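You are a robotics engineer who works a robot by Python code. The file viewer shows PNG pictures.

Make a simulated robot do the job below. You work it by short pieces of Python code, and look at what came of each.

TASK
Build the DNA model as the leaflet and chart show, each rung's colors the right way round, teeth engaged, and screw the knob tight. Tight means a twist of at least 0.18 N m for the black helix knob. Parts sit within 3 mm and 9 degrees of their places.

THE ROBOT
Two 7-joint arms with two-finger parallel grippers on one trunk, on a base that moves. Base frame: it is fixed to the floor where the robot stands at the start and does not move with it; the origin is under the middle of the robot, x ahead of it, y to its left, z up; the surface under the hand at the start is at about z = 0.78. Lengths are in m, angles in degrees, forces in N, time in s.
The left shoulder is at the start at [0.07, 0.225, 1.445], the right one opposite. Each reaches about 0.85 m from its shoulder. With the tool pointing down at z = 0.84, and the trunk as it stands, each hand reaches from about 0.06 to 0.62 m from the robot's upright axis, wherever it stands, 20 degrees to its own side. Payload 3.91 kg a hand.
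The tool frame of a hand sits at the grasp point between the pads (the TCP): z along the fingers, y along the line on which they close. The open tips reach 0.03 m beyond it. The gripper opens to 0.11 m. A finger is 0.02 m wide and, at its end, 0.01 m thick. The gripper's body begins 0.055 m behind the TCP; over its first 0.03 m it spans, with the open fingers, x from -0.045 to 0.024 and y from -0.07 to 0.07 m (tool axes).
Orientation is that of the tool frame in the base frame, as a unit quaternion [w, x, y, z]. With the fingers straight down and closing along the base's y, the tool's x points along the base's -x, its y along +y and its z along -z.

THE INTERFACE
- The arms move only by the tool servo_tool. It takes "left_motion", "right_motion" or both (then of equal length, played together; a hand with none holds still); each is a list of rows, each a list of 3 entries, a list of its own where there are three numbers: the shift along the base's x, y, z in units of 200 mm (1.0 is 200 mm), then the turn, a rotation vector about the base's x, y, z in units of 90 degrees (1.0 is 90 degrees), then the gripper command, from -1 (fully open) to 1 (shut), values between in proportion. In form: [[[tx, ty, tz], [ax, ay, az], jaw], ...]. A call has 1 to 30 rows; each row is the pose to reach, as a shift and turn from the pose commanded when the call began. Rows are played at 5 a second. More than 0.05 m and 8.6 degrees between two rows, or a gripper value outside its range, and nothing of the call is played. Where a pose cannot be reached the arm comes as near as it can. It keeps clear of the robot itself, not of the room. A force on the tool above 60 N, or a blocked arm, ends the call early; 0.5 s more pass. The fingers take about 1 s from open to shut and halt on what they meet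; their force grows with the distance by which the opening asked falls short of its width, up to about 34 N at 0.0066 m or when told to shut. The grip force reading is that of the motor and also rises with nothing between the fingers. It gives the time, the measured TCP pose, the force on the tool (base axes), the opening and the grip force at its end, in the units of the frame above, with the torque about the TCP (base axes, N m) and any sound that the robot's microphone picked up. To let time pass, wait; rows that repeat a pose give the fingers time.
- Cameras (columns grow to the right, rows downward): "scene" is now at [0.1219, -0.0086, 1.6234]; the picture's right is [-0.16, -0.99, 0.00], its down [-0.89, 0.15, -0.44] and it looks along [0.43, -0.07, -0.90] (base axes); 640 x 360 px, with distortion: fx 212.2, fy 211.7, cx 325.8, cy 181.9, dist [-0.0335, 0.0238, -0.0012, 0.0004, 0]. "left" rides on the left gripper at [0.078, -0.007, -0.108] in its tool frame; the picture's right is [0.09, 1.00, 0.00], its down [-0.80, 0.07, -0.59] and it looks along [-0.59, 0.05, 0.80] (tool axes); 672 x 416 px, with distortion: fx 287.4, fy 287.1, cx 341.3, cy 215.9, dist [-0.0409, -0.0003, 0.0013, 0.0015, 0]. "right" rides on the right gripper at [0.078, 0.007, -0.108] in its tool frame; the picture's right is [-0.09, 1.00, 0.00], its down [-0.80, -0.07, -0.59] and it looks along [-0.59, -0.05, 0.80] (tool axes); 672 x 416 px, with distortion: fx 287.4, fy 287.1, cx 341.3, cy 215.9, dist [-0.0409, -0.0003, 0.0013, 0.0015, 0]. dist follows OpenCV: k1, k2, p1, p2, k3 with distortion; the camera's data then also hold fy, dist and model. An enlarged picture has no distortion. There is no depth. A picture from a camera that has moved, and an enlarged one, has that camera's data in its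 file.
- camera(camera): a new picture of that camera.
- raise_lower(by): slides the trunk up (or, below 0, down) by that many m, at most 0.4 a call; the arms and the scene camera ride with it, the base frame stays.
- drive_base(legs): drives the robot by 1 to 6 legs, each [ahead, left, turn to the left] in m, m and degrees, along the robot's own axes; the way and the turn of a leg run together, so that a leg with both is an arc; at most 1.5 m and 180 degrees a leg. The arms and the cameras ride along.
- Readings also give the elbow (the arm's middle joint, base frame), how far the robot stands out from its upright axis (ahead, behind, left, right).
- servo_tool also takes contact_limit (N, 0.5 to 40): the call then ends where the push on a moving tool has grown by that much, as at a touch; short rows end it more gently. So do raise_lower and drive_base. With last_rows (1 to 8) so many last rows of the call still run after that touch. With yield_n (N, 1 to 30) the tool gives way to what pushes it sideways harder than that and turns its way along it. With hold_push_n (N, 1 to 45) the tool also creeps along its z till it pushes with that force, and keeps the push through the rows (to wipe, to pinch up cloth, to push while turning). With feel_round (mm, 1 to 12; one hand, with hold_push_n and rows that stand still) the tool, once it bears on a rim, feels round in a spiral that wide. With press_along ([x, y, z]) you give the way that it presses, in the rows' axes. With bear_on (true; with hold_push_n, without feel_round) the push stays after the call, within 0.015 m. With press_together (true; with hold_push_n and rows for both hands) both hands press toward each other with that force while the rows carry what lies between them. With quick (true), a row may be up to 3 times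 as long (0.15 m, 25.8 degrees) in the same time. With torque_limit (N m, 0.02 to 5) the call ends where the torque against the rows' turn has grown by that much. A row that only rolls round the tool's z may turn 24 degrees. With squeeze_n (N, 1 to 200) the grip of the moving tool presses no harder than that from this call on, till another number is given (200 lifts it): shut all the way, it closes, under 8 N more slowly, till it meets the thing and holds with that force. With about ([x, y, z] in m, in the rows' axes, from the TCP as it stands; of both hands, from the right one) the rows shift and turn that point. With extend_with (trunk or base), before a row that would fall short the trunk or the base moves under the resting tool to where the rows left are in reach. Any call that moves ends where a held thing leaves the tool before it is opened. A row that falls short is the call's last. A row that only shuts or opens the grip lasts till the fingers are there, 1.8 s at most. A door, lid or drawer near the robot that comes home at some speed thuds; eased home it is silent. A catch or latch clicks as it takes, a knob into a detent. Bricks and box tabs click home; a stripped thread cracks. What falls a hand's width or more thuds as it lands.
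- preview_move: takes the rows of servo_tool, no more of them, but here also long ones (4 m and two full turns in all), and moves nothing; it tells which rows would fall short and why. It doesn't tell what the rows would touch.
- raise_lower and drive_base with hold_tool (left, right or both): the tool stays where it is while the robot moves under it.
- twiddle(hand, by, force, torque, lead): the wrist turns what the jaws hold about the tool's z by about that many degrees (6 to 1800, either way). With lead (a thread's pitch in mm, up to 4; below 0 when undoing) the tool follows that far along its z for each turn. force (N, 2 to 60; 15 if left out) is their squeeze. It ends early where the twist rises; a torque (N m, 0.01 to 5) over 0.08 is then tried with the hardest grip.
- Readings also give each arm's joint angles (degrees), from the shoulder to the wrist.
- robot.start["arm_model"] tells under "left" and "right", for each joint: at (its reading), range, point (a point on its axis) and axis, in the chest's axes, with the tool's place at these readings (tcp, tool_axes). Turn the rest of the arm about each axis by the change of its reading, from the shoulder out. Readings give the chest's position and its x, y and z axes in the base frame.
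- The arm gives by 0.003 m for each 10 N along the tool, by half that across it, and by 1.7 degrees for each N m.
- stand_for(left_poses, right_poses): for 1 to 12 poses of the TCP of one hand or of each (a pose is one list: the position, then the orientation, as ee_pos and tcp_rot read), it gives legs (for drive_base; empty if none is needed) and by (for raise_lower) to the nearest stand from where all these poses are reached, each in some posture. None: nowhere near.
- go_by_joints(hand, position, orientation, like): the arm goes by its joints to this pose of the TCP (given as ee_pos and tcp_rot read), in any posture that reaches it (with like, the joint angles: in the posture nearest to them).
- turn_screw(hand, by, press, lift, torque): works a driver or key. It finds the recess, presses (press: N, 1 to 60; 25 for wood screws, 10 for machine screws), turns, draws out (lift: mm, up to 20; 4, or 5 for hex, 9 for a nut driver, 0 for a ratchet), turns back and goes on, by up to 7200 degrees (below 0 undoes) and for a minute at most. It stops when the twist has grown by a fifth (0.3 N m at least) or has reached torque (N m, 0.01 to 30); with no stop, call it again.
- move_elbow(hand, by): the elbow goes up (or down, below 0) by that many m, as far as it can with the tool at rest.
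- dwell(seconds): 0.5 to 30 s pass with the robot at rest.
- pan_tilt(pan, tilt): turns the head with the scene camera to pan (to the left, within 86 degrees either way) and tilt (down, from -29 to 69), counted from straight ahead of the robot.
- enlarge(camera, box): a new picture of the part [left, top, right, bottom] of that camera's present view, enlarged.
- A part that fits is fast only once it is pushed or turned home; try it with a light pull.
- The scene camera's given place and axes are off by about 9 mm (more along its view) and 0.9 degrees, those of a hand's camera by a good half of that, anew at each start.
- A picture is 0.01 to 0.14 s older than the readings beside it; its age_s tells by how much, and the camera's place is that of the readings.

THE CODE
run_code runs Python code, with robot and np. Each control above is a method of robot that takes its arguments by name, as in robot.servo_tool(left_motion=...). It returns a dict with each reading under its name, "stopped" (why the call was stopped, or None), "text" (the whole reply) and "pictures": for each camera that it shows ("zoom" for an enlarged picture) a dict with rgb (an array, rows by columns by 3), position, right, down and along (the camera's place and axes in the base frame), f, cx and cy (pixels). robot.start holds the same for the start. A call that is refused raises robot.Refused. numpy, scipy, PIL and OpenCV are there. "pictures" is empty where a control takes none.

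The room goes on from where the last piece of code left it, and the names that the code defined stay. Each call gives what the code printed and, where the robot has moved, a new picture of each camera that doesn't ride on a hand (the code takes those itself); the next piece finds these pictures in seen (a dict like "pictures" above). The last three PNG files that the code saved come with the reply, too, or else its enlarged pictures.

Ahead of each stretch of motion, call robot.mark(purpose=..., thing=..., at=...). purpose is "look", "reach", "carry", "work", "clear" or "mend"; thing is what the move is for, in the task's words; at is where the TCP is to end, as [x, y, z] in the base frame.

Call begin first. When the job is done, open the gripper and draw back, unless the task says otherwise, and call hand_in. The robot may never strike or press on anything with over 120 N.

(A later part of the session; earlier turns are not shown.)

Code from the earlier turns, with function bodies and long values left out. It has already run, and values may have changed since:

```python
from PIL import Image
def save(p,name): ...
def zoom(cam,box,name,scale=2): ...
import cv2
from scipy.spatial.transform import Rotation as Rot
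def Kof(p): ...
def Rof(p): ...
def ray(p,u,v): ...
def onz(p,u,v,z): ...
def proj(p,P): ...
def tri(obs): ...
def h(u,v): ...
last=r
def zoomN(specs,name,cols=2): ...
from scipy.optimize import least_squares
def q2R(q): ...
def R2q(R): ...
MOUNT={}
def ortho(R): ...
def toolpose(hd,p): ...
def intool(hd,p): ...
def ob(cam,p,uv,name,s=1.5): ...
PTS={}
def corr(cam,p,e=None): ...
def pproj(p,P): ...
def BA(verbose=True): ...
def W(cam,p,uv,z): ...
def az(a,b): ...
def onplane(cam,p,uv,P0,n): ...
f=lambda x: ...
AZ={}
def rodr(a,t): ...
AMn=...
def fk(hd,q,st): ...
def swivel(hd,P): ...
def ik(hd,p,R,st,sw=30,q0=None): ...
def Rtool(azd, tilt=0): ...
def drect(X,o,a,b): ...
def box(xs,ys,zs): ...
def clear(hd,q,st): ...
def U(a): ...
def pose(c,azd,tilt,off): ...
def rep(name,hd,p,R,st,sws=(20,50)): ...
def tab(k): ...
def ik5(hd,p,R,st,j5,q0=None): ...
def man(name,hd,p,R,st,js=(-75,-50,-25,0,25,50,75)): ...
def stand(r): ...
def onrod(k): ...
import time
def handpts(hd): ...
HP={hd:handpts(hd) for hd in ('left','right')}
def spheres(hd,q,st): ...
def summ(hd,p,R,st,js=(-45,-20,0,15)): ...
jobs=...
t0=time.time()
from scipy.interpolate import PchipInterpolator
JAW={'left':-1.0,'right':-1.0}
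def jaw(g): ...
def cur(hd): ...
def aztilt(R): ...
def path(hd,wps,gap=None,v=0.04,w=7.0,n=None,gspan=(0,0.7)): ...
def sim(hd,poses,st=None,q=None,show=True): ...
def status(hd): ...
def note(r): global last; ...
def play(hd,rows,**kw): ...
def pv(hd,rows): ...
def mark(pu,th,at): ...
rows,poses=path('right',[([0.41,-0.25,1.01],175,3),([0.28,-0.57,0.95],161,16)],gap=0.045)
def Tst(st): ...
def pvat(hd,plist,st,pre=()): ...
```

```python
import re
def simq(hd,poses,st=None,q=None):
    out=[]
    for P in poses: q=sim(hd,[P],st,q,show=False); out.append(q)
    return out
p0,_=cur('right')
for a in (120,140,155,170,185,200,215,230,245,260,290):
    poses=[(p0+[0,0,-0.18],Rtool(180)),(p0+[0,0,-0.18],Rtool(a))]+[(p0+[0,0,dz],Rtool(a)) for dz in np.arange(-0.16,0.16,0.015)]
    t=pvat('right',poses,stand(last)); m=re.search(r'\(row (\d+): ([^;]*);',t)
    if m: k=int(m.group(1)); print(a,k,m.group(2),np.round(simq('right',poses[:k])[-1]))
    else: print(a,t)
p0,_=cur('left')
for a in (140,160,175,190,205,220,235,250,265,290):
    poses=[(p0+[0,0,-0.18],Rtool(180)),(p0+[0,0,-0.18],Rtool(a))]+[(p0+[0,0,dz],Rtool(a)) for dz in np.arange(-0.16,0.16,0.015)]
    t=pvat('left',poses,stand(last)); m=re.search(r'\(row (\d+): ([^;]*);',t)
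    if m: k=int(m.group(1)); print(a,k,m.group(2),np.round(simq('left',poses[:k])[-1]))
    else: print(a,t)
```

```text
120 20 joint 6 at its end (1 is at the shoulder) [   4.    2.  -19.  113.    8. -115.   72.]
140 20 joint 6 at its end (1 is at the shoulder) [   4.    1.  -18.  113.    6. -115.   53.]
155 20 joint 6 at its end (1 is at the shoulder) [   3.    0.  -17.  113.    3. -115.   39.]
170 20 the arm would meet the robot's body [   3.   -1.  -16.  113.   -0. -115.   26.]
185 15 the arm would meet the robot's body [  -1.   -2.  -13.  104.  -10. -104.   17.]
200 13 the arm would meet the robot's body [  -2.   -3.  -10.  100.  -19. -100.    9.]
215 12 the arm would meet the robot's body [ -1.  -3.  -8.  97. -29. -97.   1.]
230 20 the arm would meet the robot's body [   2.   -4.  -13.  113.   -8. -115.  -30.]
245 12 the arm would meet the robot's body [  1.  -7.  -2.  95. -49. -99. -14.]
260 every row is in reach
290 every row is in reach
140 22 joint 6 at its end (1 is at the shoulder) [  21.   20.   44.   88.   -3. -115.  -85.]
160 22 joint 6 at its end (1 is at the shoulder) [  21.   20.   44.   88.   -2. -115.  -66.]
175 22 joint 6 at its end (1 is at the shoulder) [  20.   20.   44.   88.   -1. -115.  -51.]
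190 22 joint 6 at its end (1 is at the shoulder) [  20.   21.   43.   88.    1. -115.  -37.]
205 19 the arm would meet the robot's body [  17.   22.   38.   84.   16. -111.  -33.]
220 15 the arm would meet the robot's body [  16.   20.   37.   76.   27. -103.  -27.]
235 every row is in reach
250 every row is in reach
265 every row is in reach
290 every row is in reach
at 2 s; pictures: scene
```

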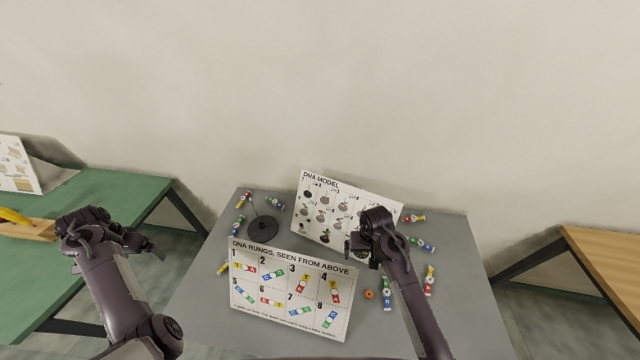

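```python
rows,poses=path('right',[([0.43,-0.19,1.0],172,4),([0.41,-0.29,0.97],168,12),([0.28,-0.57,0.95],161,16)],gap=0.045)
sim('right',poses)
for st in ((0.13,0.21,-5,1.4445),(0.13,0.21,0,1.4445),(0.14,0.21,3,1.4445)):
    print(st)
    print(' 1',pvat('left',[pose(tab('AT_L1')+[0,0,.1],160,16,.033),pose([.72,.42,.98],120,16,.033)]+[pose(onrod(k),75,16,.033) for k in (11.3,9,7,5,3,1)],st))
    print(' 2',pvat('left',[pose(tab('CG_L2'),170,16,.033),pose([.66,.42,.93],125,16,.033)]+[pose(onrod(k),111,16,.033) for k in (11.3,9,7,5,3,2)],st))
    print(' 4',pvat('left',[pose(tab('AT_L2'),145,16,.033),pose([.58,.45,.88],110,16,.033),pose([.67,.42,1.0],60,16,.033)]+[pose(onrod(k),3,16,.033) for k in (11,9,7,5,4)],st))
    print(' '.join(n+':'+summ(hd,*pose(c,a,t,o),st) for hd,n,c,a,t,o in jobs))
if pv('right',rows):
    mark('reach','A-T rung 3',poses[-1][0]); play('right',rows)
    print(last['pictures'].keys())
```

```text
sim right 15 err0 [  6  -2  77  91 -41 -79 -18] {'chart': (43, 'hand', 0)}
(0.13, 0.21, -5, 1.4445)
 1 left hand would fall short: row 5, 6, 7, 8 (row 5: the arm would meet the robot's body; short by 0.02 m and 0.0 degrees; another posture of the arm reaches the last pose)
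 2 left hand would fall short: row 3, 4 (row 3: the arm would meet the robot's body; short by 0.129 m and 12.0 degrees; another posture of the arm reaches the last pose)
 4 every row is in reach
ATL1:x/x/x/x 1top:112c/111c/111c/111c 1:30r/30r/30r/30r 2:30r/30r/25c/19c ATL2:x/50c/x/x 4top:x/62w/62w/62w 4:x/31r/31r/31r CGL1:x/x/x/x ATR1:x/111c/67c/54c 3:x/x/x/x 5:x/x/x/x ktop:x/x/x/x CGR2:x/x/x/x
(0.13, 0.21, 0, 1.4445)
 1 left hand would fall short: row 4, 5, 6, 7, 8 (row 4: the arm would meet the robot's body; short by 0.033 m and 0.0 degrees; another posture of the arm reaches the last pose)
 2 left hand would fall short: row 3 (row 3: the arm would meet the robot's body; short by 0.128 m and 12.0 degrees; another posture of the arm reaches the last pose)
 4 left hand would fall short: row 4 (row 4: the arm would meet the robot's body; short by 0.009 m and 3.0 degrees; another posture of the arm reaches the last pose)
ATL1:x/x/x/x 1top:119c/117c/117c/117c 1:30r/30r/30r/30r 2:30r/30r/30c/23c ATL2:x/50c/x/x 4top:62w/62w/62w/62w 4:x/x/31r/x CGL1:x/x/x/x ATR1:x/96c/56c/48c 3:x/30r/30r/x 5:x/x/x/x ktop:122c/112c/111c/112c CGR2:x/x/x/x
(0.14, 0.21, 3, 1.4445)
 1 left hand would fall short: row 3, 4 (row 3: the arm would meet the robot's body; short by 0.102 m and 33.0 degrees; another posture of the arm reaches the last pose)
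 2 left hand would fall short: row 3 (row 3: the arm would meet the robot's body; short by 0.126 m and 12.0 degrees; another posture of the arm reaches the last pose)
 4 left hand would fall short: row 4 (row 4: the arm would meet the robot's body; short by 0.115 m and 225.0 degrees; another posture of the arm reaches the last pose)
ATL1:x/x/x/x 1top:120c/118c/118c/118c 1:30r/30r/30r/30r 2:30r/30r/30r/23c ATL2:x/50c/x/x 4top:62w/62w/62w/62w 4:x/x/x/x CGL1:x/x/x/x ATR1:x/80c/44c/43c 3:30r/30r/30r/13c 5:x/12r/x/x ktop:106c/98c/96c/96c CGR2:x/x/x/x
preview: every row is in reach
right joints allow a turn about the tool's z of : [360.0, -260.0]
right [ 0.2796 -0.5726  0.9516] az 161.2 tilt 15.9 roll 0.2 gap 0.0458 gf 0.0 F [0.0, 0.1, -0.2] M [0.01, -0.03, 0.0] q [  6  -2  79  91 -44 -80 -16] {}
dict_keys([])
at 6 s; pictures: scene
```

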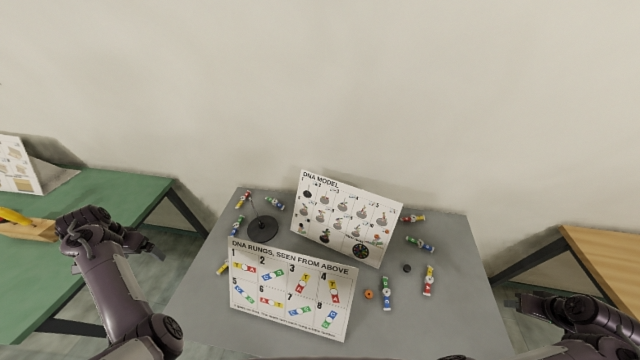

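```python
def note(r):
    global last
    last=r
    if r['stopped']: print('STOPPED:',r['stopped'])
    for k in r:
        if k not in robot.start and 'joints allow' not in k: print(k,':',r[k])
    return r
zs10=zoom('scene',[285,165,410,272],'a.png')
def dense(hd,plist,st,n=4):
    Ra,ta=Tst(st);Rb,tb=Tst(stand(last));p0,R0_=cur(hd); prev=(Ra@Rb.T@(p0-tb)+ta,Ra@Rb.T@R0_); out=[]
    for p,R in plist:
        rv=Rot.from_matrix(R@prev[1].T).as_rotvec()
        for i in range(1,n+1): out.append((prev[0]+(p-prev[0])*i/n,Rot.from_rotvec(rv*i/n).as_matrix()@prev[1]))
        prev=(p,R)
    return out
def study(hd,pl,st):
    print(pvat(hd,pl,st))
    for i,q in enumerate(simq(hd,dense(hd,pl,st),st)[3::4]):
        e=fk(hd,q,(0,0,0,0))[2][3]
        print('   ',i+1,np.round(q).astype(int),np.round(e,3),{k:v for k,v in clear(hd,q,st).items() if v[0]<30 and k!='rodhand'})
for st in ((0.13,0.21,-5,1.4445),(0.14,0.21,3,1.4445)):
    study('left',[pose(tab('AT_L1')+[0,0,.1],160,16,.033),pose([.72,.42,.98],120,16,.033)]+[pose(onrod(k),75,16,.033) for k in (11.3,9,7,5,3,1)],st)
    study('left',[pose(tab('CG_L2'),170,16,.033),pose([.66,.42,.93],125,16,.033)]+[pose(onrod(k),111,16,.033) for k in (11.3,9,7,5,3,2)],st)
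```

```text
left hand would fall short: row 5, 6, 7, 8 (row 5: the arm would meet the robot's body; short by 0.02 m and 0.0 degrees; another posture of the arm reaches the last pose)
    1 [ 31   0  19  46   3 -62 -35] [ 0.237  0.227 -0.246] {}
    2 [ 21  -7  31  78 -23 -92 -59] [ 0.19   0.196 -0.272] {}
    3 [  23  -20   28   86  -39 -112  -81] [ 0.192  0.128 -0.255] {}
    4 [  20  -16   26   80  -39 -104  -80] [ 0.184  0.148 -0.265] {}
    5 [ 19 -12  23  73 -38 -96 -79] [ 0.18   0.168 -0.272] {}
    6 [ 19  -8  19  66 -36 -88 -79] [ 0.18   0.188 -0.275] {}
    7 [ 20  -4  15  56 -33 -79 -80] [ 0.187  0.206 -0.274] {}
    8 [ 23  -1  12  44 -28 -70 -83] [ 0.203  0.22  -0.267] {}
left hand would fall short: row 3, 4, 5 (row 3: the arm would meet the robot's body; short by 0.128 m and 12.0 degrees; another posture of the arm reaches the last pose)
    1 [  3 -12  22  68   8 -52 -35] [ 0.103  0.17  -0.293] {}
    2 [  9 -11  32  87 -21 -86 -59] [ 0.129  0.175 -0.289] {}
    3 [   9  -19   17  101  -24 -103  -57] [ 0.13   0.131 -0.278] {}
    4 [  7 -17  17  95 -24 -95 -56] [ 0.12   0.143 -0.284] {}
    5 [  6 -14  16  89 -23 -88 -56] [ 0.116  0.156 -0.288] {}
    6 [  6 -11  15  82 -22 -81 -56] [ 0.116  0.17  -0.291] {}
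    7 [  7  -9  14  74 -21 -74 -57] [ 0.121  0.183 -0.292] {}
    8 [  8  -7  13  69 -20 -70 -57] [ 0.126  0.188 -0.292] {}
left hand would fall short: row 3, 4 (row 3: the arm would meet the robot's body; short by 0.09 m and 30.0 degrees; another posture of the arm reaches the last pose)
    1 [ 37  -4  11  37   3 -59 -34] [ 0.262  0.205 -0.226] {}
    2 [ 23  -9  21  73 -24 -90 -57] [ 0.201  0.186 -0.265] {}
    3 [  24  -22   19   81  -40 -110  -78] [ 0.196  0.118 -0.249] {}
    4 [  22  -17   17   74  -40 -102  -77] [ 0.192  0.139 -0.259] {}
    5 [ 21 -13  13  67 -39 -94 -76] [ 0.192  0.159 -0.265] {}
    6 [ 22  -9  10  59 -36 -85 -77] [ 0.197  0.178 -0.266] {}
    7 [ 25  -6   6  49 -32 -77 -79] [ 0.209  0.192 -0.262] {}
    8 [ 29  -5   2  34 -26 -67 -84] [ 0.231  0.2   -0.25 ] {}
left hand would fall short: row 3 (row 3: the arm would meet the robot's body; short by 0.126 m and 12.0 degrees; another posture of the arm reaches the last pose)
    1 [  6 -12  13  63   9 -51 -34] [ 0.115  0.166 -0.29 ] {}
    2 [ 10 -11  21  83 -19 -85 -58] [ 0.136  0.172 -0.287] {}
    3 [  10  -19    7   96  -21 -101  -56] [ 0.134  0.128 -0.276] {}
    4 [  8 -16   7  91 -21 -94 -56] [ 0.127  0.141 -0.282] {}
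    5 [  8 -14   6  84 -21 -87 -56] [ 0.125  0.153 -0.286] {}
    6 [  8 -12   5  77 -20 -80 -56] [ 0.128  0.165 -0.288] {}
    7 [ 10 -10   4  68 -19 -73 -57] [ 0.136  0.175 -0.288] {}
    8 [ 11  -9   4  63 -18 -69 -58] [ 0.143  0.179 -0.287] {}
at 6 s; pictures: scene, a.png
```

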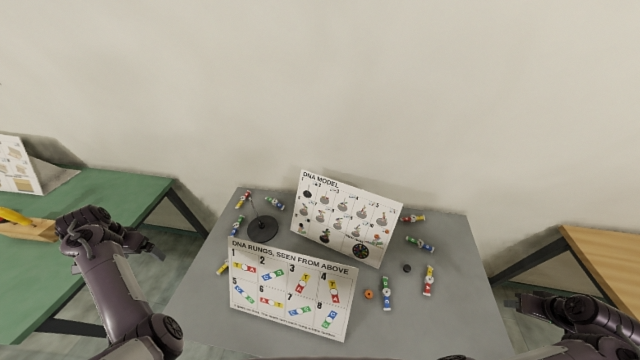

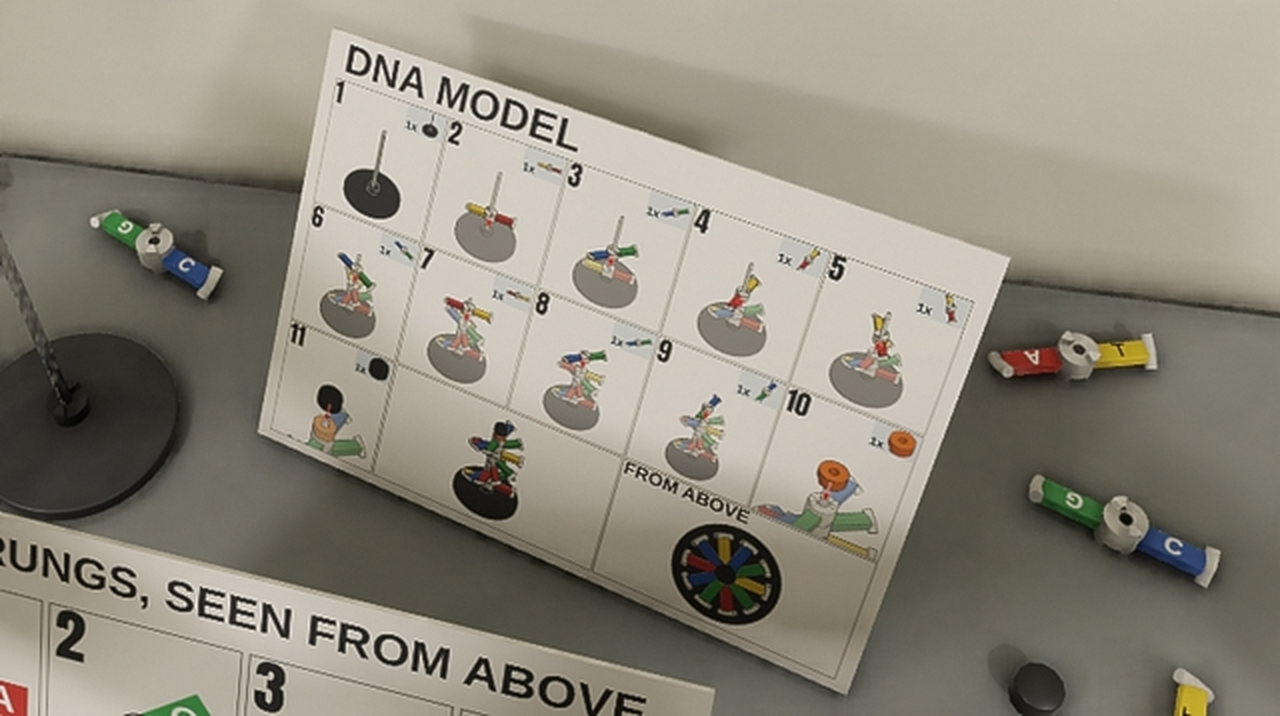

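```python
st0=stand(last)
for P in ([.50,.2,.86],[.50,.2,.95],[.42,.2,.86],[.55,.2,1.0]):
    pl=[(np.array([.45,.5,.9]),Rtool(100)),(np.array(P),Rtool(80))]+[(np.array(P),Rtool(80,t)) for t in range(4,41,3)]
    t=pvat('left',pl,st0); m=re.search(r'\(row (\d+): ([^;]*);',t)
    k=int(m.group(1)) if m else len(pl); q=simq('left',dense('left',pl[:k],st0))[-1]; print(P,k,aztilt(pl[k-1][1])[1],m and m.group(2),np.round(q),fk('left',q,(0,0,0,0))[2][3])
for st in ((0.13,0.21,-5,1.4445),(0.14,0.21,3,1.4445)):
    study('left',[pose(tab('AT_L1')+[0,0,.1],160,16,.033),pose([.72,.37,1.0],150,16,.033)]+[pose(onrod(k),a,16,.033) for k,a in ((11.3,140),(9,140),(7,130),(5,105),(3,80),(1,75))],st)
    study('left',[pose(tab('CG_L2'),170,16,.033),pose([.66,.42,.95],155,16,.033)]+[pose(onrod(k),a,16,.033) for k,a in ((11.3,140),(9,140),(7,130),(5,120),(3,111),(2,111))],st)
```

```text
[0.5, 0.2, 0.86] 15 40.0 None [ 33.   2.  44.  26. -40. -79. -96.] [ 0.2399  0.2495 -0.2429]
[0.5, 0.2, 0.95] 15 40.0 None [  30.  -15.   56.   61.  -37. -104. -101.] [ 0.2245  0.1596 -0.2467]
[0.42, 0.2, 0.86] 15 40.0 None [ 19. -12.  57.  55. -51. -93. -95.] [ 0.176   0.1794 -0.2756]
[0.55, 0.2, 1.0] 15 40.0 None [  38.  -13.   54.   56.  -33. -107.  -99.] [ 0.2574  0.1705 -0.2249]
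left hand would fall short: row 5, 6, 7, 8 (row 5: the arm would meet the robot's body; short by 0.042 m and 10.0 degrees; another posture of the arm reaches the last pose)
    1 [ 31   0  19  46   3 -62 -35] [ 0.237  0.227 -0.246] {}
    2 [ 10  -8  10  92   2 -88 -37] [ 0.139  0.187 -0.289] {}
    3 [ -1  -9   0 109   0 -95 -36] [ 0.083  0.174 -0.296] {}
    4 [ -2 -10   1 103   0 -88 -37] [ 0.074  0.173 -0.296] {}
    5 [ -1 -12   7  95  -7 -83 -46] [ 0.083  0.162 -0.293] {}
    6 [  8 -12  16  80 -21 -83 -64] [ 0.125  0.168 -0.289] {}
    7 [ 18  -5  16  59 -30 -79 -79] [ 0.177  0.2   -0.278] {}
    8 [ 23  -2  12  44 -27 -70 -84] [ 0.202  0.218 -0.267] {}
left hand would fall short: row 3 (row 3: the arm would meet the robot's body; short by 0.105 m and 11.0 degrees; another posture of the arm reaches the last pose)
    1 [  3 -12  22  68   8 -52 -35] [ 0.103  0.17  -0.293] {}
    2 [ -1 -11  18  98   3 -81 -42] [ 0.082  0.171 -0.295] {}
    3 [ -1  -9  -1 109   2 -95 -37] [ 0.083  0.176 -0.296] {}
    4 [ -2 -10   0 103   2 -88 -38] [ 0.074  0.173 -0.296] {}
    5 [ -1 -12   7  95  -5 -83 -48] [ 0.083  0.161 -0.293] {}
    6 [  3 -12  12  85 -12 -79 -55] [ 0.1    0.163 -0.292] {}
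    7 [  7 -10  14  74 -16 -74 -61] [ 0.121  0.176 -0.291] {}
    8 [  8  -9  14  69 -16 -71 -62] [ 0.126  0.182 -0.291] {}
left hand would fall short: row 4, 5, 6, 7, 8 (row 4: the arm would meet the robot's body; short by 0.011 m and 0.0 degrees; another posture of the arm reaches the last pose)
    1 [ 37  -4  11  37   3 -59 -34] [ 0.262  0.205 -0.226] {}
    2 [ 13  -9   1  87   3 -87 -36] [ 0.153  0.177 -0.283] {}
    3 [  2  -9  -9 104   1 -95 -35] [ 0.097  0.171 -0.294] {}
    4 [  0 -10  -8  98   1 -87 -36] [ 0.088  0.171 -0.295] {}
    5 [  2 -12  -2  90  -6 -83 -45] [ 0.096  0.161 -0.292] {}
    6 [ 10 -12   7  75 -20 -81 -63] [ 0.138  0.163 -0.285] {}
    7 [ 22  -7   6  53 -29 -77 -78] [ 0.196  0.187 -0.268] {}
    8 [ 29  -5   3  35 -25 -67 -85] [ 0.229  0.198 -0.25 ] {'rodarm': (29, 'flange')}
left hand would fall short: row 4, 5, 6, 7, 8 (row 4: the arm would meet the robot's body; short by 0.012 m and 0.0 degrees; another posture of the arm reaches the last pose)
    1 [  6 -12  13  63   9 -51 -34] [ 0.115  0.166 -0.29 ] {}
    2 [  1 -10   7  94   5 -81 -42] [ 0.093  0.173 -0.294] {}
    3 [  2  -9 -10 104   5 -95 -38] [ 0.098  0.173 -0.294] {}
    4 [  0 -10  -9  98   4 -87 -39] [ 0.088  0.17  -0.294] {}
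    5 [  2 -12  -2  90  -3 -83 -48] [ 0.095  0.159 -0.292] {}
    6 [  5 -12   2  81 -10 -78 -55] [ 0.112  0.159 -0.29 ] {}
    7 [  9 -11   5  69 -15 -73 -61] [ 0.135  0.169 -0.287] {}
    8 [ 11 -10   5  64 -14 -69 -62] [ 0.141  0.173 -0.286] {}
at 6 s; pictures: scene
```

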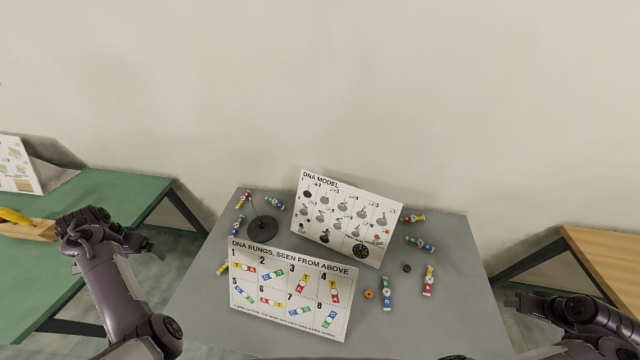

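```python
for P in ([.42,.15,.96],[.38,.15,.94],[.46,.15,.97],[.50,.12,.98],[.53,.10,1.0]):
    pl=[(np.array([.45,.5,.9]),Rtool(100)),(np.array(P)+[0,.15,0],Rtool(80)),(np.array(P),Rtool(80))]+[(np.array(P),Rtool(80,t)) for t in range(2,41,2)]
    t=pvat('left',pl,st0); m=re.search(r'\(row (\d+): ([^;]*);',t)
    k=int(m.group(1)) if m else len(pl); q=simq('left',dense('left',pl[:k],st0,2))[-1]; print(P,k,round(aztilt(pl[k-1][1])[1]),m and m.group(2),np.round(q),fk('left',q,(0,0,0,0))[2][3],t[:100])
def short(t):
    m=re.search(r'short: (row[^(]*)\(row \d+: ([^;]*); short by ([\d.]+) m and ([\d.]+)',t); return 'ok' if not m else ' '.join(m.groups())
for st in ((0.09,0.22,-9,1.4445),(0.11,0.22,-9,1.4445),(0.07,0.22,-9,1.4445),(0.09,0.22,-20,1.4445)):
    print(st)
    pre=[pose([.66,.5,.9],150,16,.033),pose([.68,.42,.95],125,16,.033)]
    print(' 1',short(pvat('left',pre+[pose(onrod(k),75,16,.033) for k in (11.3,9,7,5,3,1)],st)))
    print(' 2',short(pvat('left',pre+[pose(onrod(k),111,16,.033) for k in (11.3,9,7,5,3,2)],st)))
```

```text
[0.42, 0.15, 0.96] 19 32 the arm would meet the robot's body [   5.  -23.   21.   91.   22. -103. -139.] [ 0.1072  0.1125 -0.2759] left hand would fall short: row 19, 20, 21, 22, 23 (row 19: the arm would meet the robot's body; sho
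[0.38, 0.15, 0.94] 14 22 the arm would meet the robot's body [  -8.  -23.   17.   99.   -4.  -96. -115.] [ 0.0481  0.1113 -0.278 ] left hand would fall short: row 14, 15, 16, 17, 18, 19, 20, 21, 22, 23 (row 14: the arm would meet t
[0.46, 0.15, 0.97] 19 32 the arm would meet the robot's body [  12.  -23.   26.   85.    8. -103. -127.] [ 0.142   0.1141 -0.269 ] left hand would fall short: row 19, 20, 21, 22, 23 (row 19: the arm would meet the robot's body; sho
[0.5, 0.12, 0.98] 8 10 the arm would meet the robot's body [ 13. -12.   7.  81. -32. -96. -72.] [ 0.1509  0.1646 -0.2817] left hand would fall short: row 8, 9, 10, 11, 12, 13, 14, 15, 16, 17, 18, 19, 20, 21, 22, 23 (row 8:
[0.53, 0.1, 1.0] 7 8 the arm would meet the robot's body [ 19. -11.   2.  76. -29. -97. -69.] [ 0.181   0.1665 -0.2712] left hand would fall short: row 7, 8, 9, 10, 11, 12, 13, 14, 15, 16, 17, 18, 19, 20, 21, 22, 23 (row
(0.09, 0.22, -9, 1.4445)
 1 row 3  the arm would meet the robot's body 0.065 23.0
 2 row 3, 4  the arm would meet the robot's body 0.104 10.0
(0.11, 0.22, -9, 1.4445)
 1 row 3, 4  the arm would meet the robot's body 0.103 35.0
 2 row 3, 4, 5  the arm would meet the robot's body 0.111 10.0
(0.07, 0.22, -9, 1.4445)
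 1 ok
 2 row 4, 5, 6, 7, 8  the arm would meet the robot's body 0.034 0.0
(0.09, 0.22, -20, 1.4445)
 1 ok
 2 row 5, 6, 7, 8  the arm would meet the robot's body 0.01 0.0
at 6 s; pictures: scene
```

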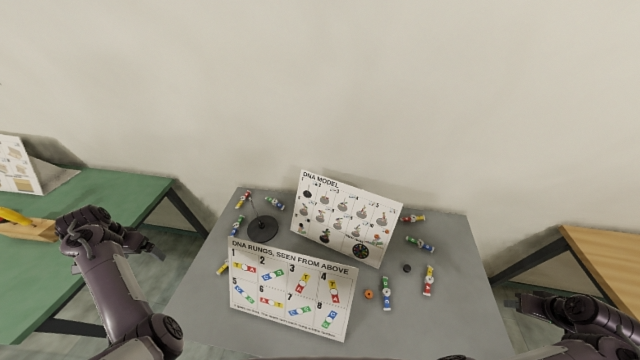

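```python
for st in ((0.09,0.26,-20,1.4445),(0.06,0.28,-28,1.4445),(0.11,0.24,-14,1.4445)):
    print(st,fk('left',np.zeros(7),st)[2][1])
    for nm_,pre in (('a',[pose([.66,.5,.9],150,16,.033),pose([.68,.42,.95],125,16,.033)]),('b',[pose([.66,.43,.85],168,16,.033),pose([.66,.40,1.0],160,16,.033),pose([.65,.34,1.03],140,16,.033)])):
        print(' 1',nm_,short(pvat('left',pre+[pose(onrod(k),75,16,.033) for k in (11.3,10,9,8,7,6,5,4,3,2,1)],st)))
        print(' 2',nm_,short(pvat('left',pre+[pose(onrod(k),111,16,.033) for k in (11.3,10,9,8,7,6,5,4,3,2)],st)))
    print(' 4',short(pvat('left',[pose(tab('AT_L2'),145,16,.033),pose([.58,.45,.88],110,16,.033),pose([.67,.42,1.0],60,16,.033)]+[pose(onrod(k),3,16,.033) for k in (11,9,7,5,4)],st)))
    print(' ATL1',short(pvat('left',[pose(tab('AT_L1')+[0,0,.06],160,16,.033),pose(tab('AT_L1'),160,16,.033)],st)))
    print(' '.join(n+':'+summ(hd,*pose(c,a,t,o),st) for hd,n,c,a,t,o in jobs[:9]))
```

```text
(0.09, 0.26, -20, 1.4445) [0.2279 0.4469 1.4452]
 1 a row 3, 4, 5  the arm would meet the robot's body 0.104 36.0
 2 a row 3, 4, 5, 6, 7  the arm would meet the robot's body 0.111 10.0
 1 b row 4  the arm would meet the robot's body 0.045 65.0
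 2 b row 4, 7, 8, 9, 10, 11, 12, 13  the arm would meet the robot's body 0.032 29.0
 4 ok
 ATL1 row 2  the arm is stretched 0.016 0.0
ATL1:x/x/x/x 1top:113c/112c/112c/113c 1:30r/30r/30r/30r 2:30r/30r/30c/22c ATL2:x/50c/x/x 4top:x/62w/62w/62w 4:31r/31r/31r/31r CGL1:x/x/x/x ATR1:x/135l/127c/114c
(0.06, 0.28, -28, 1.4445) [0.2226 0.4459 1.4452]
 1 a ok
 2 a row 5, 7, 8, 9, 10, 11, 12  the arm would meet the robot's body 0.018 0.0
 1 b ok
 2 b row 4, 8, 9, 10, 11, 12, 13  the arm would meet the robot's body 0.024 22.0
 4 row 1  the arm would meet the robot's body 0.127 6.0
 ATL1 row 2  the arm is stretched 0.024 0.0
ATL1:x/x/x/x 1top:114c/113c/113c/113c 1:30r/30r/30r/30r 2:30r/30r/30c/22c ATL2:x/50c/x/x 4top:x/62w/62w/62w 4:31r/31r/31r/31r CGL1:x/x/x/x ATR1:x/x/x/x
(0.11, 0.24, -14, 1.4445) [0.2276 0.4403 1.4452]
 1 a row 3, 4, 5, 6  the arm would meet the robot's body 0.12 41.0
 2 a row 3, 4, 5, 6, 7  the arm would meet the robot's body 0.122 11.0
 1 b row 3, 9, 10, 11, 12, 13, 14  the arm would meet the robot's body 0.008 3.0
 2 b row 3, 7, 8, 9, 10, 11, 12, 13  the arm would meet the robot's body 0.008 3.0
 4 ok
 ATL1 row 2  the arm is stretched 0.016 0.0
ATL1:x/x/x/x 1top:112c/111c/111c/111c 1:30r/30r/30r/30r 2:30r/30r/28c/20c ATL2:x/50c/x/x 4top:x/x/62w/62w 4:31r/31r/31r/31r CGL1:x/x/x/x ATR1:x/135l/100c/83c
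at 6 s; pictures: scene
```

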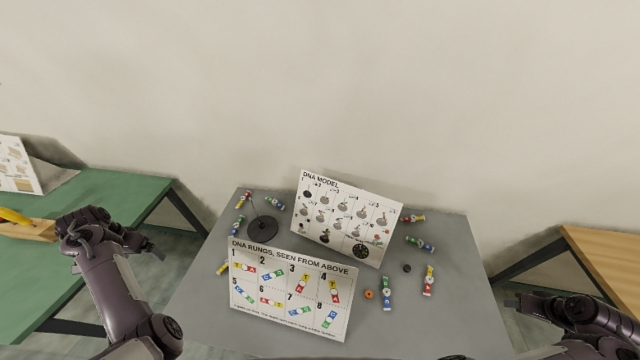

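```python
for st in ((0.0,0.23,0,1.4445),(0.02,0.23,0,1.4445),(0.04,0.23,0,1.4445),(-0.02,0.25,-9,1.4445),(0.0,0.25,-9,1.4445)):
    print(st,fk('left',np.zeros(7),st)[2][1])
    pre=[pose(tab('AT_L2')+[0,0,.06],145,16,.033),pose(tab('AT_L2'),145,16,.033),pose([.55,.44,.88],115,16,.033),pose([.64,.39,1.02],85,16,.033)]
    print(' 1',short(pvat('left',pre+[pose(onrod(k),75,16,.033) for k in (11.3,10,9,8,7,6,5,4,3,2,1)],st)))
    pre=[pose(tab('CG_L2')+[0,0,.06],170,16,.033),pose(tab('CG_L2')+[0,0,.02],170,16,.033),pose([.65,.42,.88],155,16,.033),pose([.65,.39,1.02],125,16,.033)]
    print(' 2',short(pvat('left',pre+[pose(onrod(k),111,16,.033) for k in (11.3,10,9,8,7,6,5,4,3,2)],st)))
    for z in (1.37,1.33):
        s2=st[:3]+(z,); print('  ',z,' '.join(n+':'+summ(hd,*pose(c,a,t,o),s2) for hd,n,c,a,t,o in jobs[2:4]))
```

```text
(0.0, 0.23, 0, 1.4445) [0.0657 0.4528 1.4452]
 1 row 9, 10, 11, 12, 13, 14, 15  the arm is stretched 0.021 0.0
 2 row 13, 14  the arm is stretched 0.006 0.0
   1.37 1:x/x/x/x 2:30r/30r/30r/30r
   1.33 1:x/x/x/x 2:30r/30r/29c/17c
(0.02, 0.23, 0, 1.4445) [0.0857 0.4528 1.4452]
 1 row 11, 12, 13, 14, 15  the arm is stretched 0.021 0.0
 2 ok
   1.37 1:x/x/x/x 2:30r/30r/30r/23c
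   1.33 1:x/x/29r/x 2:30r/30r/25c/12c
(0.04, 0.23, 0, 1.4445) [0.1057 0.4528 1.4452]
 1 row 12, 13, 14, 15  the arm is stretched 0.012 0.0
 2 row 5  the arm would meet the robot's body 0.028 5.0
   1.37 1:x/x/x/x 2:30r/30r/29c/18c
   1.33 1:x/30r/30r/30r 2:30r/30r/22c/9c
(-0.02, 0.25, -9, 1.4445) [0.0797 0.4598 1.4452]
 1 row 10, 11, 12, 13, 14, 15  the arm is stretched 0.014 0.0
 2 row 14  the arm is stretched 0.006 0.0
   1.37 1:x/x/x/x 2:30r/30r/30r/27c
   1.33 1:x/x/x/x 2:30r/30r/28c/15c
(0.0, 0.25, -9, 1.4445) [0.0997 0.4598 1.4452]
 1 row 12, 13, 14, 15  joint 4 at its end (1 is at the shoulder) 0.02 0.0
 2 ok
   1.37 1:x/x/x/x 2:30r/30r/30r/21c
   1.33 1:x/30r/30r/30r 2:30r/30r/25c/12c
at 6 s; pictures: scene
```

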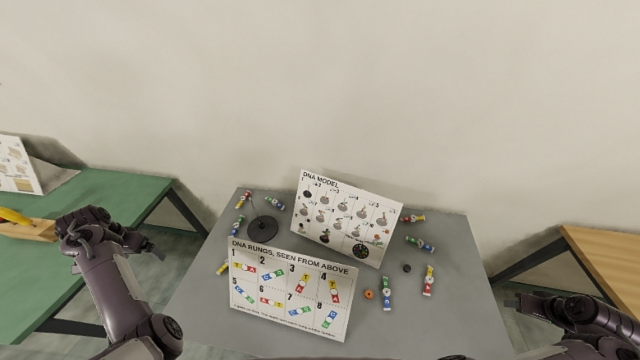

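```python
mark('reach','A-T rung 1',[0.50,0.755,1.024])
note(robot.drive_base(legs=[[-0.012,0.237,-9]]))
print(last['robot x, y, heading'],last['chest position'],last['chest axes'],last['stands out']); status('left');status('right')
def stand(r): return (r['chest position'][0],r['chest position'][1],np.degrees(np.arctan2(r['chest axes'][0][1],r['chest axes'][0][0])),r['chest position'][2])
def zoomat(cam,P,size):
    """box of about `size` m wide around world point P"""
    p=corr(cam,robot.camera(camera=cam)['pictures'][cam]); u,v=pproj(p,P); d=(np.array(P)-p['position'])@p['along']; H,Wd=p['rgb'].shape[:2]
    w=size/d*p['f']/2; hh=w*H/Wd; u=np.clip(u,w,Wd-w); v=np.clip(v,hh,H-hh)
    return (cam,[max(0,u-w),max(0,v-hh),min(Wd,u+w),min(H,v+hh)])
zz=zoomN([zoomat('scene',PTS['AT_L2'],.2),zoomat('scene',PTS['CG_L2'],.2),zoomat('scene',PTS['tip'],.1),zoomat('scene',PTS['rodbase'],.1)],'a.png')
for i,n in enumerate(['AT_L2','CG_L2','tip','rodbase']): print(n,pproj(corr('scene',zz[i]),PTS[n])+[672*(i%2),416*(i//2)],zz[i]['f'])
```

```text
[0.0074, 0.2339, -9.1] [0.0107, 0.2321, 1.4455] [[0.9877, -0.1566, -0.0025], [0.1566, 0.9877, -0.001], [0.0026, 0.0006, 1.0]] [0.46, 0.265, 0.658, 0.626]
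left [0.5001 0.7483 1.0245] az 170.9 tilt -0.1 roll -0.0 gap 0.1102 gf 0.1 F [-0.1, -0.3, -0.6] M [-0.01, -0.02, -0.01] q [  16   16   46   77   -3 -100  -45] {}
right [ 0.1945 -0.3756  0.9516] az 152.1 tilt 16.1 roll 0.2 gap 0.0458 gf 0.0 F [0.4, -0.1, -0.1] M [-0.02, 0.03, 0.02] q [  6  -2  79  91 -44 -79 -16] {}
AT_L2 [321.1267 177.6648] 2587.4
CG_L2 [991.8651 178.9221] 2971.4
tip [319.9485 594.532 ] 3289.8
rodbase [992.1506 594.7273] 3289.8
at 9 s; pictures: scene, a.png
```

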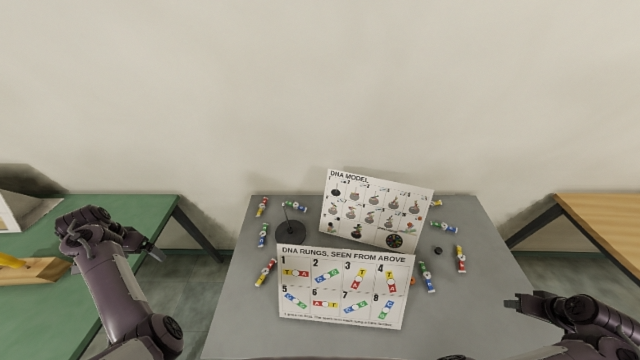

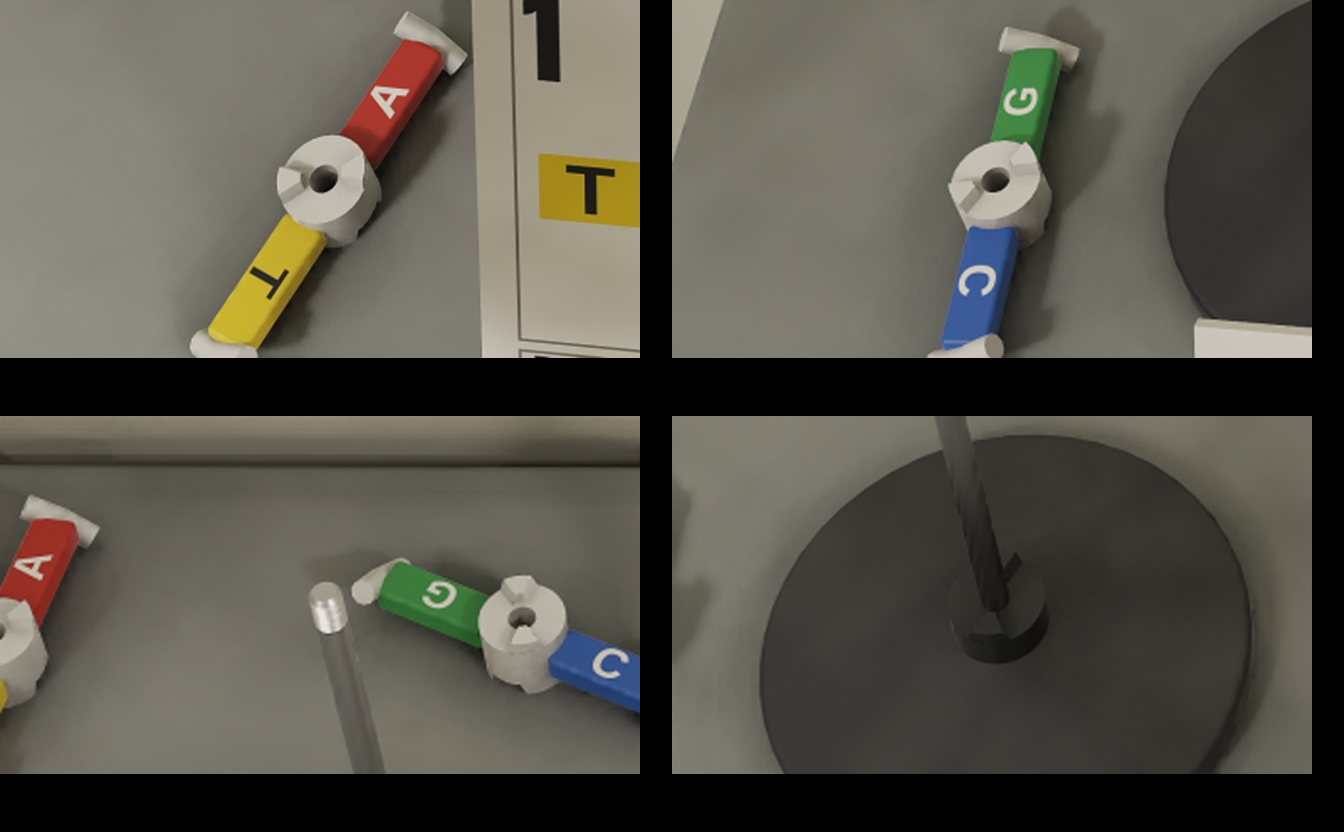

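```python
from scipy.ndimage import map_coordinates, gaussian_filter
from scipy.optimize import minimize
def PP(p,X):
    c=(np.asarray(X)-p['position'])@Rof(p).T; return np.stack([p['f']*c[...,0]/c[...,2]+p['cx'],p['f']*c[...,1]/c[...,2]+p['cy']],-1)
def shot(cam,P,size):
    c,b=zoomat(cam,P,size); return robot.enlarge(camera=c,box=[float(x) for x in b])['pictures']['zoom']
def samp(g,uv): return map_coordinates(g,[uv[...,1],uv[...,0]],order=1,mode='nearest')
TH=np.linspace(0,2*np.pi,60,endpoint=False); CIR=np.c_[np.cos(TH),np.sin(TH),0*TH]
def fithole(cam,p,P,rh=0.0044,rng=0.004):
    q=corr(cam,p); g=gaussian_filter(np.log(p['rgb'].astype(float).max(2)+10),1.0); P=np.array(P,float)
    dr=max(0.0003,2.0*np.linalg.norm(P-q['position'])/q['f'])
    def sc(x,r=rh):
        c=P+[x[0],x[1],0]; d=samp(g,PP(q,c+CIR*(r+dr)))-samp(g,PP(q,c+CIR*(r-dr))); return np.mean(np.sign(d)*np.sqrt(np.minimum(np.abs(d),0.8)))
    gs=np.arange(-rng,rng+1e-9,0.0003); b=max(((sc((a,c)),a,c) for a in gs for c in gs)); c=P+[b[1],b[2],0]; r=rh
    for it in range(2):
        rs=r+np.linspace(-0.0008,0.0008,33); pr=samp(g,PP(q,c+CIR[:,None,:]*rs[None,:,None])); d=np.gradient(pr,axis=1); k=d.argmax(1); ok=(k>1)&(k<31)&(d.max(1)>0.15*np.median(d.max(1)))
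        pts=(c+CIR*rs[k][:,None])[ok,:2]
        s=least_squares(lambda x:(np.linalg.norm(pts-x[:2],axis=1)-x[2])*1e4,[c[0],c[1],r],loss='cauchy',x_scale=1e-3); c=np.r_[s.x[:2],P[2]]; r=s.x[2]
    return c,r,PP(q,c),b[0]
def draw(im,uv,col=(255,0,255),closed=True): cv2.polylines(im,[np.round(np.asarray(uv)*8).astype(np.int32)],closed,col,1,cv2.LINE_AA,3)
def fityaw(cam,p,c,a,im=None):
    q=corr(cam,p); rgb=p['rgb'].astype(float); sat=(rgb.max(2)-rgb.min(2))/(rgb.max(2)+8); m=np.clip((sat-0.3)/0.2,0,1); c=np.array(c,float)
    for it in range(3):
        u,n=U(a),U(a+90); ss=np.r_[np.linspace(-.042,-.026,9),np.linspace(.026,.042,9)]; tt=np.linspace(-.018,.018,361)
        M=samp(m,PP(q,c+ss[:,None,None]*u+tt[None,:,None]*n)); w=M.sum(1)*1e-4; mid=(M*tt).sum(1)/(M.sum(1)+1e-9); ok=w>0.011
        k=np.polyfit(ss[ok],mid[ok],1); a+=np.degrees(np.arctan(k[0])); c=c+n*k[1]
    if im is not None: draw(im,PP(q,np.array([c-.055*U(a),c+.055*U(a)])),closed=False)
    return c,a,w[ok].mean(),ok.sum()
def tiles(ims,name,cols=2,sc=1.0):
    rows=(len(ims)+cols-1)//cols; T=Image.new('RGB',(672*cols,416*rows))
    for i,im in enumerate(ims): T.paste(Image.fromarray(im),(672*(i%cols),416*(i//cols)))
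    if sc!=1: T=T.resize((int(T.width*sc),int(T.height*sc)),Image.LANCZOS)
    T.save(name)
AZ['AT_L2']=145.3
def seerung(cam,n,size=0.2,add=True):
    p=shot(cam,PTS[n]-[0,0,.005],size); im=p['rgb'].copy(); c,r,uv,s=fithole(cam,p,PTS[n]); draw(im,PP(corr(cam,p),c+CIR*r))
    t=''
    if n in AZ:
        try: c2,a,w,k=fityaw(cam,p,c-[0,0,.0105],AZ[n],im); t='az %.1f lat %.1f w %.1f n%d'%(a,(c2-c)@U(a+90)*1000,w*1000,k)
        except Exception as e: t='no yaw'
    print(cam,n,np.round((c-PTS[n])[:2]*1000,1),'r %.2f s %.2f'%(r*1000,s),t)
    if add and s>0.3: ob(cam,p,uv,n,0.7)
    return im
ims=[seerung('scene',n,.25) for n in ('AT_L2','CG_L2','AT_L1','CG_L1','CG_R1','AT_R1','CG_R2')]
ims+=[seerung('right',n) for n in ('CG_R1',)]+[seerung('left',n) for n in ('AT_L2','CG_L2')]
ims+=[robot.camera(camera=c)['pictures'][c]['rgb'] for c in ('left','right')]
tiles(ims,'a.png',3,0.67)
```

```text
scene AT_L2 [-0.2 -0.5] r 4.36 s 0.84 az 144.7 lat 0.8 w 17.5 n17
scene CG_L2 [-0.3 -0.8] r 4.29 s 0.84 az 170.2 lat 0.0 w 15.0 n8
scene AT_L1 [-0.2 -0.5] r 4.26 s 0.78 az 160.8 lat 0.8 w 17.9 n18
scene CG_L1 [-0.2 -0.6] r 4.34 s 0.75 az 235.3 lat -1.1 w 15.7 n13
scene CG_R1 [-0.5 -0.8] r 4.32 s 0.85 az 174.1 lat -0.9 w 15.1 n11
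scene AT_R1 [-0.5 -0.6] r 4.33 s 0.85 az 154.8 lat -0.9 w 17.7 n18
scene CG_R2 [-0.6 -0.4] r 4.27 s 0.84 az 239.1 lat -1.5 w 16.5 n14
right CG_R1 [ 1.8 -0.7] r 4.36 s 0.73 az 174.2 lat 0.8 w 15.2 n12
left AT_L2 [-2.5 -2.4] r 4.42 s 0.59 az 145.7 lat -1.2 w 19.4 n18
left CG_L2 [-2.7 -2.8] r 4.43 s 0.59 az 169.8 lat -1.2 w 18.1 n12
at 9 s; pictures: a.png
```

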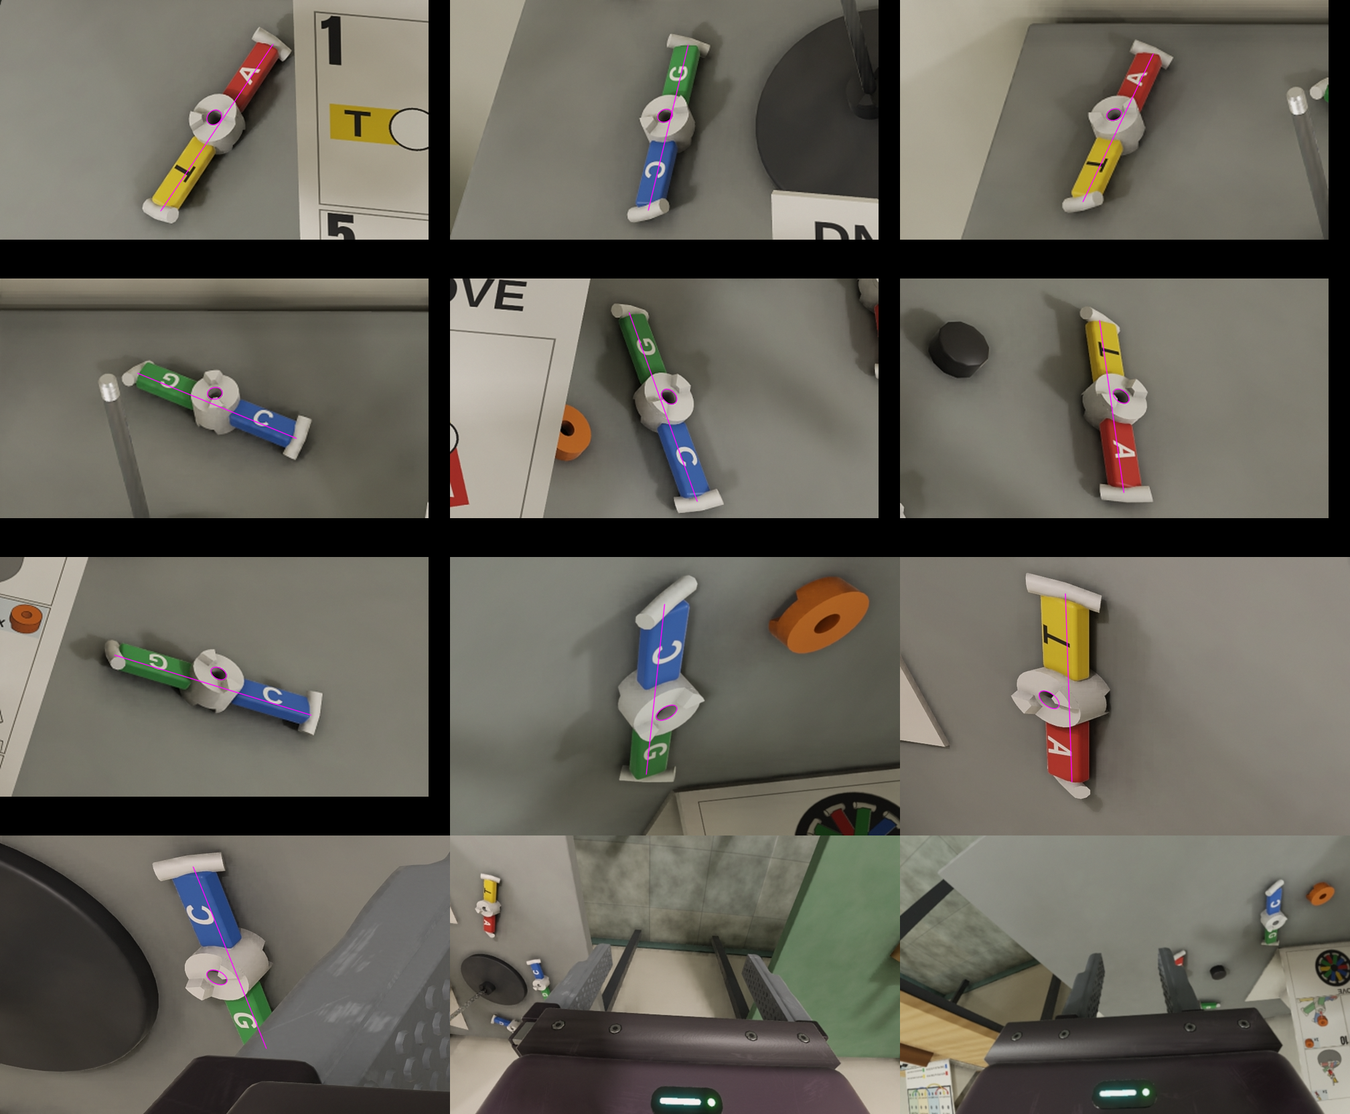

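```python
ob('scene',zz[2],(325,597-416),'tip',3); ob('scene',zz[3],(995-672,600-416),'rodbase',5)
seerung('right','spacer',.1)
BA(['tip','rodbase','AT_L2','CG_L2','spacer','leafBL'])
pl=robot.camera(camera='left')['pictures']['left']
X=onz(corr('left',pl),(640-450)/.67,(931-836)/.67,0); print('leg',X,(np.array([0.909,0.4968,0])-X)@np.array([[.1607,.987,0],[.987,-.1607,0]]).T)
def bright(im,top=110,g=0.7): return (255*(im.astype(float)/top).clip(0,1)**g).astype('uint8')
pa=shot('left',PTS['rodbase'],.07);pb=shot('right',PTS['spacer'],.08);pc=shot('scene',PTS['rodbase'],.07);pd=shot('left',PTS['AT_L2']-[0,0,.01],.08)
tiles([bright(pa['rgb']),pb['rgb'],cv2.resize(bright(pc['rgb'][90:268,160:480]),None,fx=2,fy=2,interpolation=cv2.INTER_CUBIC),pd['rgb']],'a.png')
```

```text
right spacer [ 2.7 -0.1] r 4.47 s 0.74 
cost 24.749709076035938 173 {'zh': np.float64(0.801893873434967), 'fx': np.float64(0.009740014576556143), 'fz': np.float64(0.029809879341939675), 'fy': np.float64(0.05559662221602523)}
scene [  2.8928  -3.2156 -12.3555] [ 0.6825 -0.5648  0.0277] sd [1.9 2.4 1.2] [0.17 0.11 0.05]
left [-0.6152 -0.7381 -0.0817] [ 0.5389 -0.0948  0.4426] sd [0.4 0.8 1.1] [0.2  0.13 0.1 ]
right [-1.7606 -1.8827 -6.5657] [ 0.3022 -0.3326  0.0945] sd [0.5 0.7 1. ] [0.19 0.14 0.08]
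AT_L2 [0.4781 0.4065 0.8019] [1.  0.8 1.1]
CG_L2 [0.6489 0.4236 0.8019] [1.1 0.8 1.1]
leafBL [0.6358 0.1734 0.7819] [1.3 0.9 1.7]
rodbase [0.644  0.3011 0.813 ] [1.2 0.8 2.2]
spacer [ 0.3587 -0.1562  0.7938] [0.9 0.6 1.2]
tip [0.6441 0.3011 1.0103] [1.2 0.8 1.3]
  big ('left', 'AT_L2', array([-1.2812, -1.5158]))
leg [0.8405 0.4816 0.    ] [0.026  0.0651]
at 9 s; pictures: a.png
```

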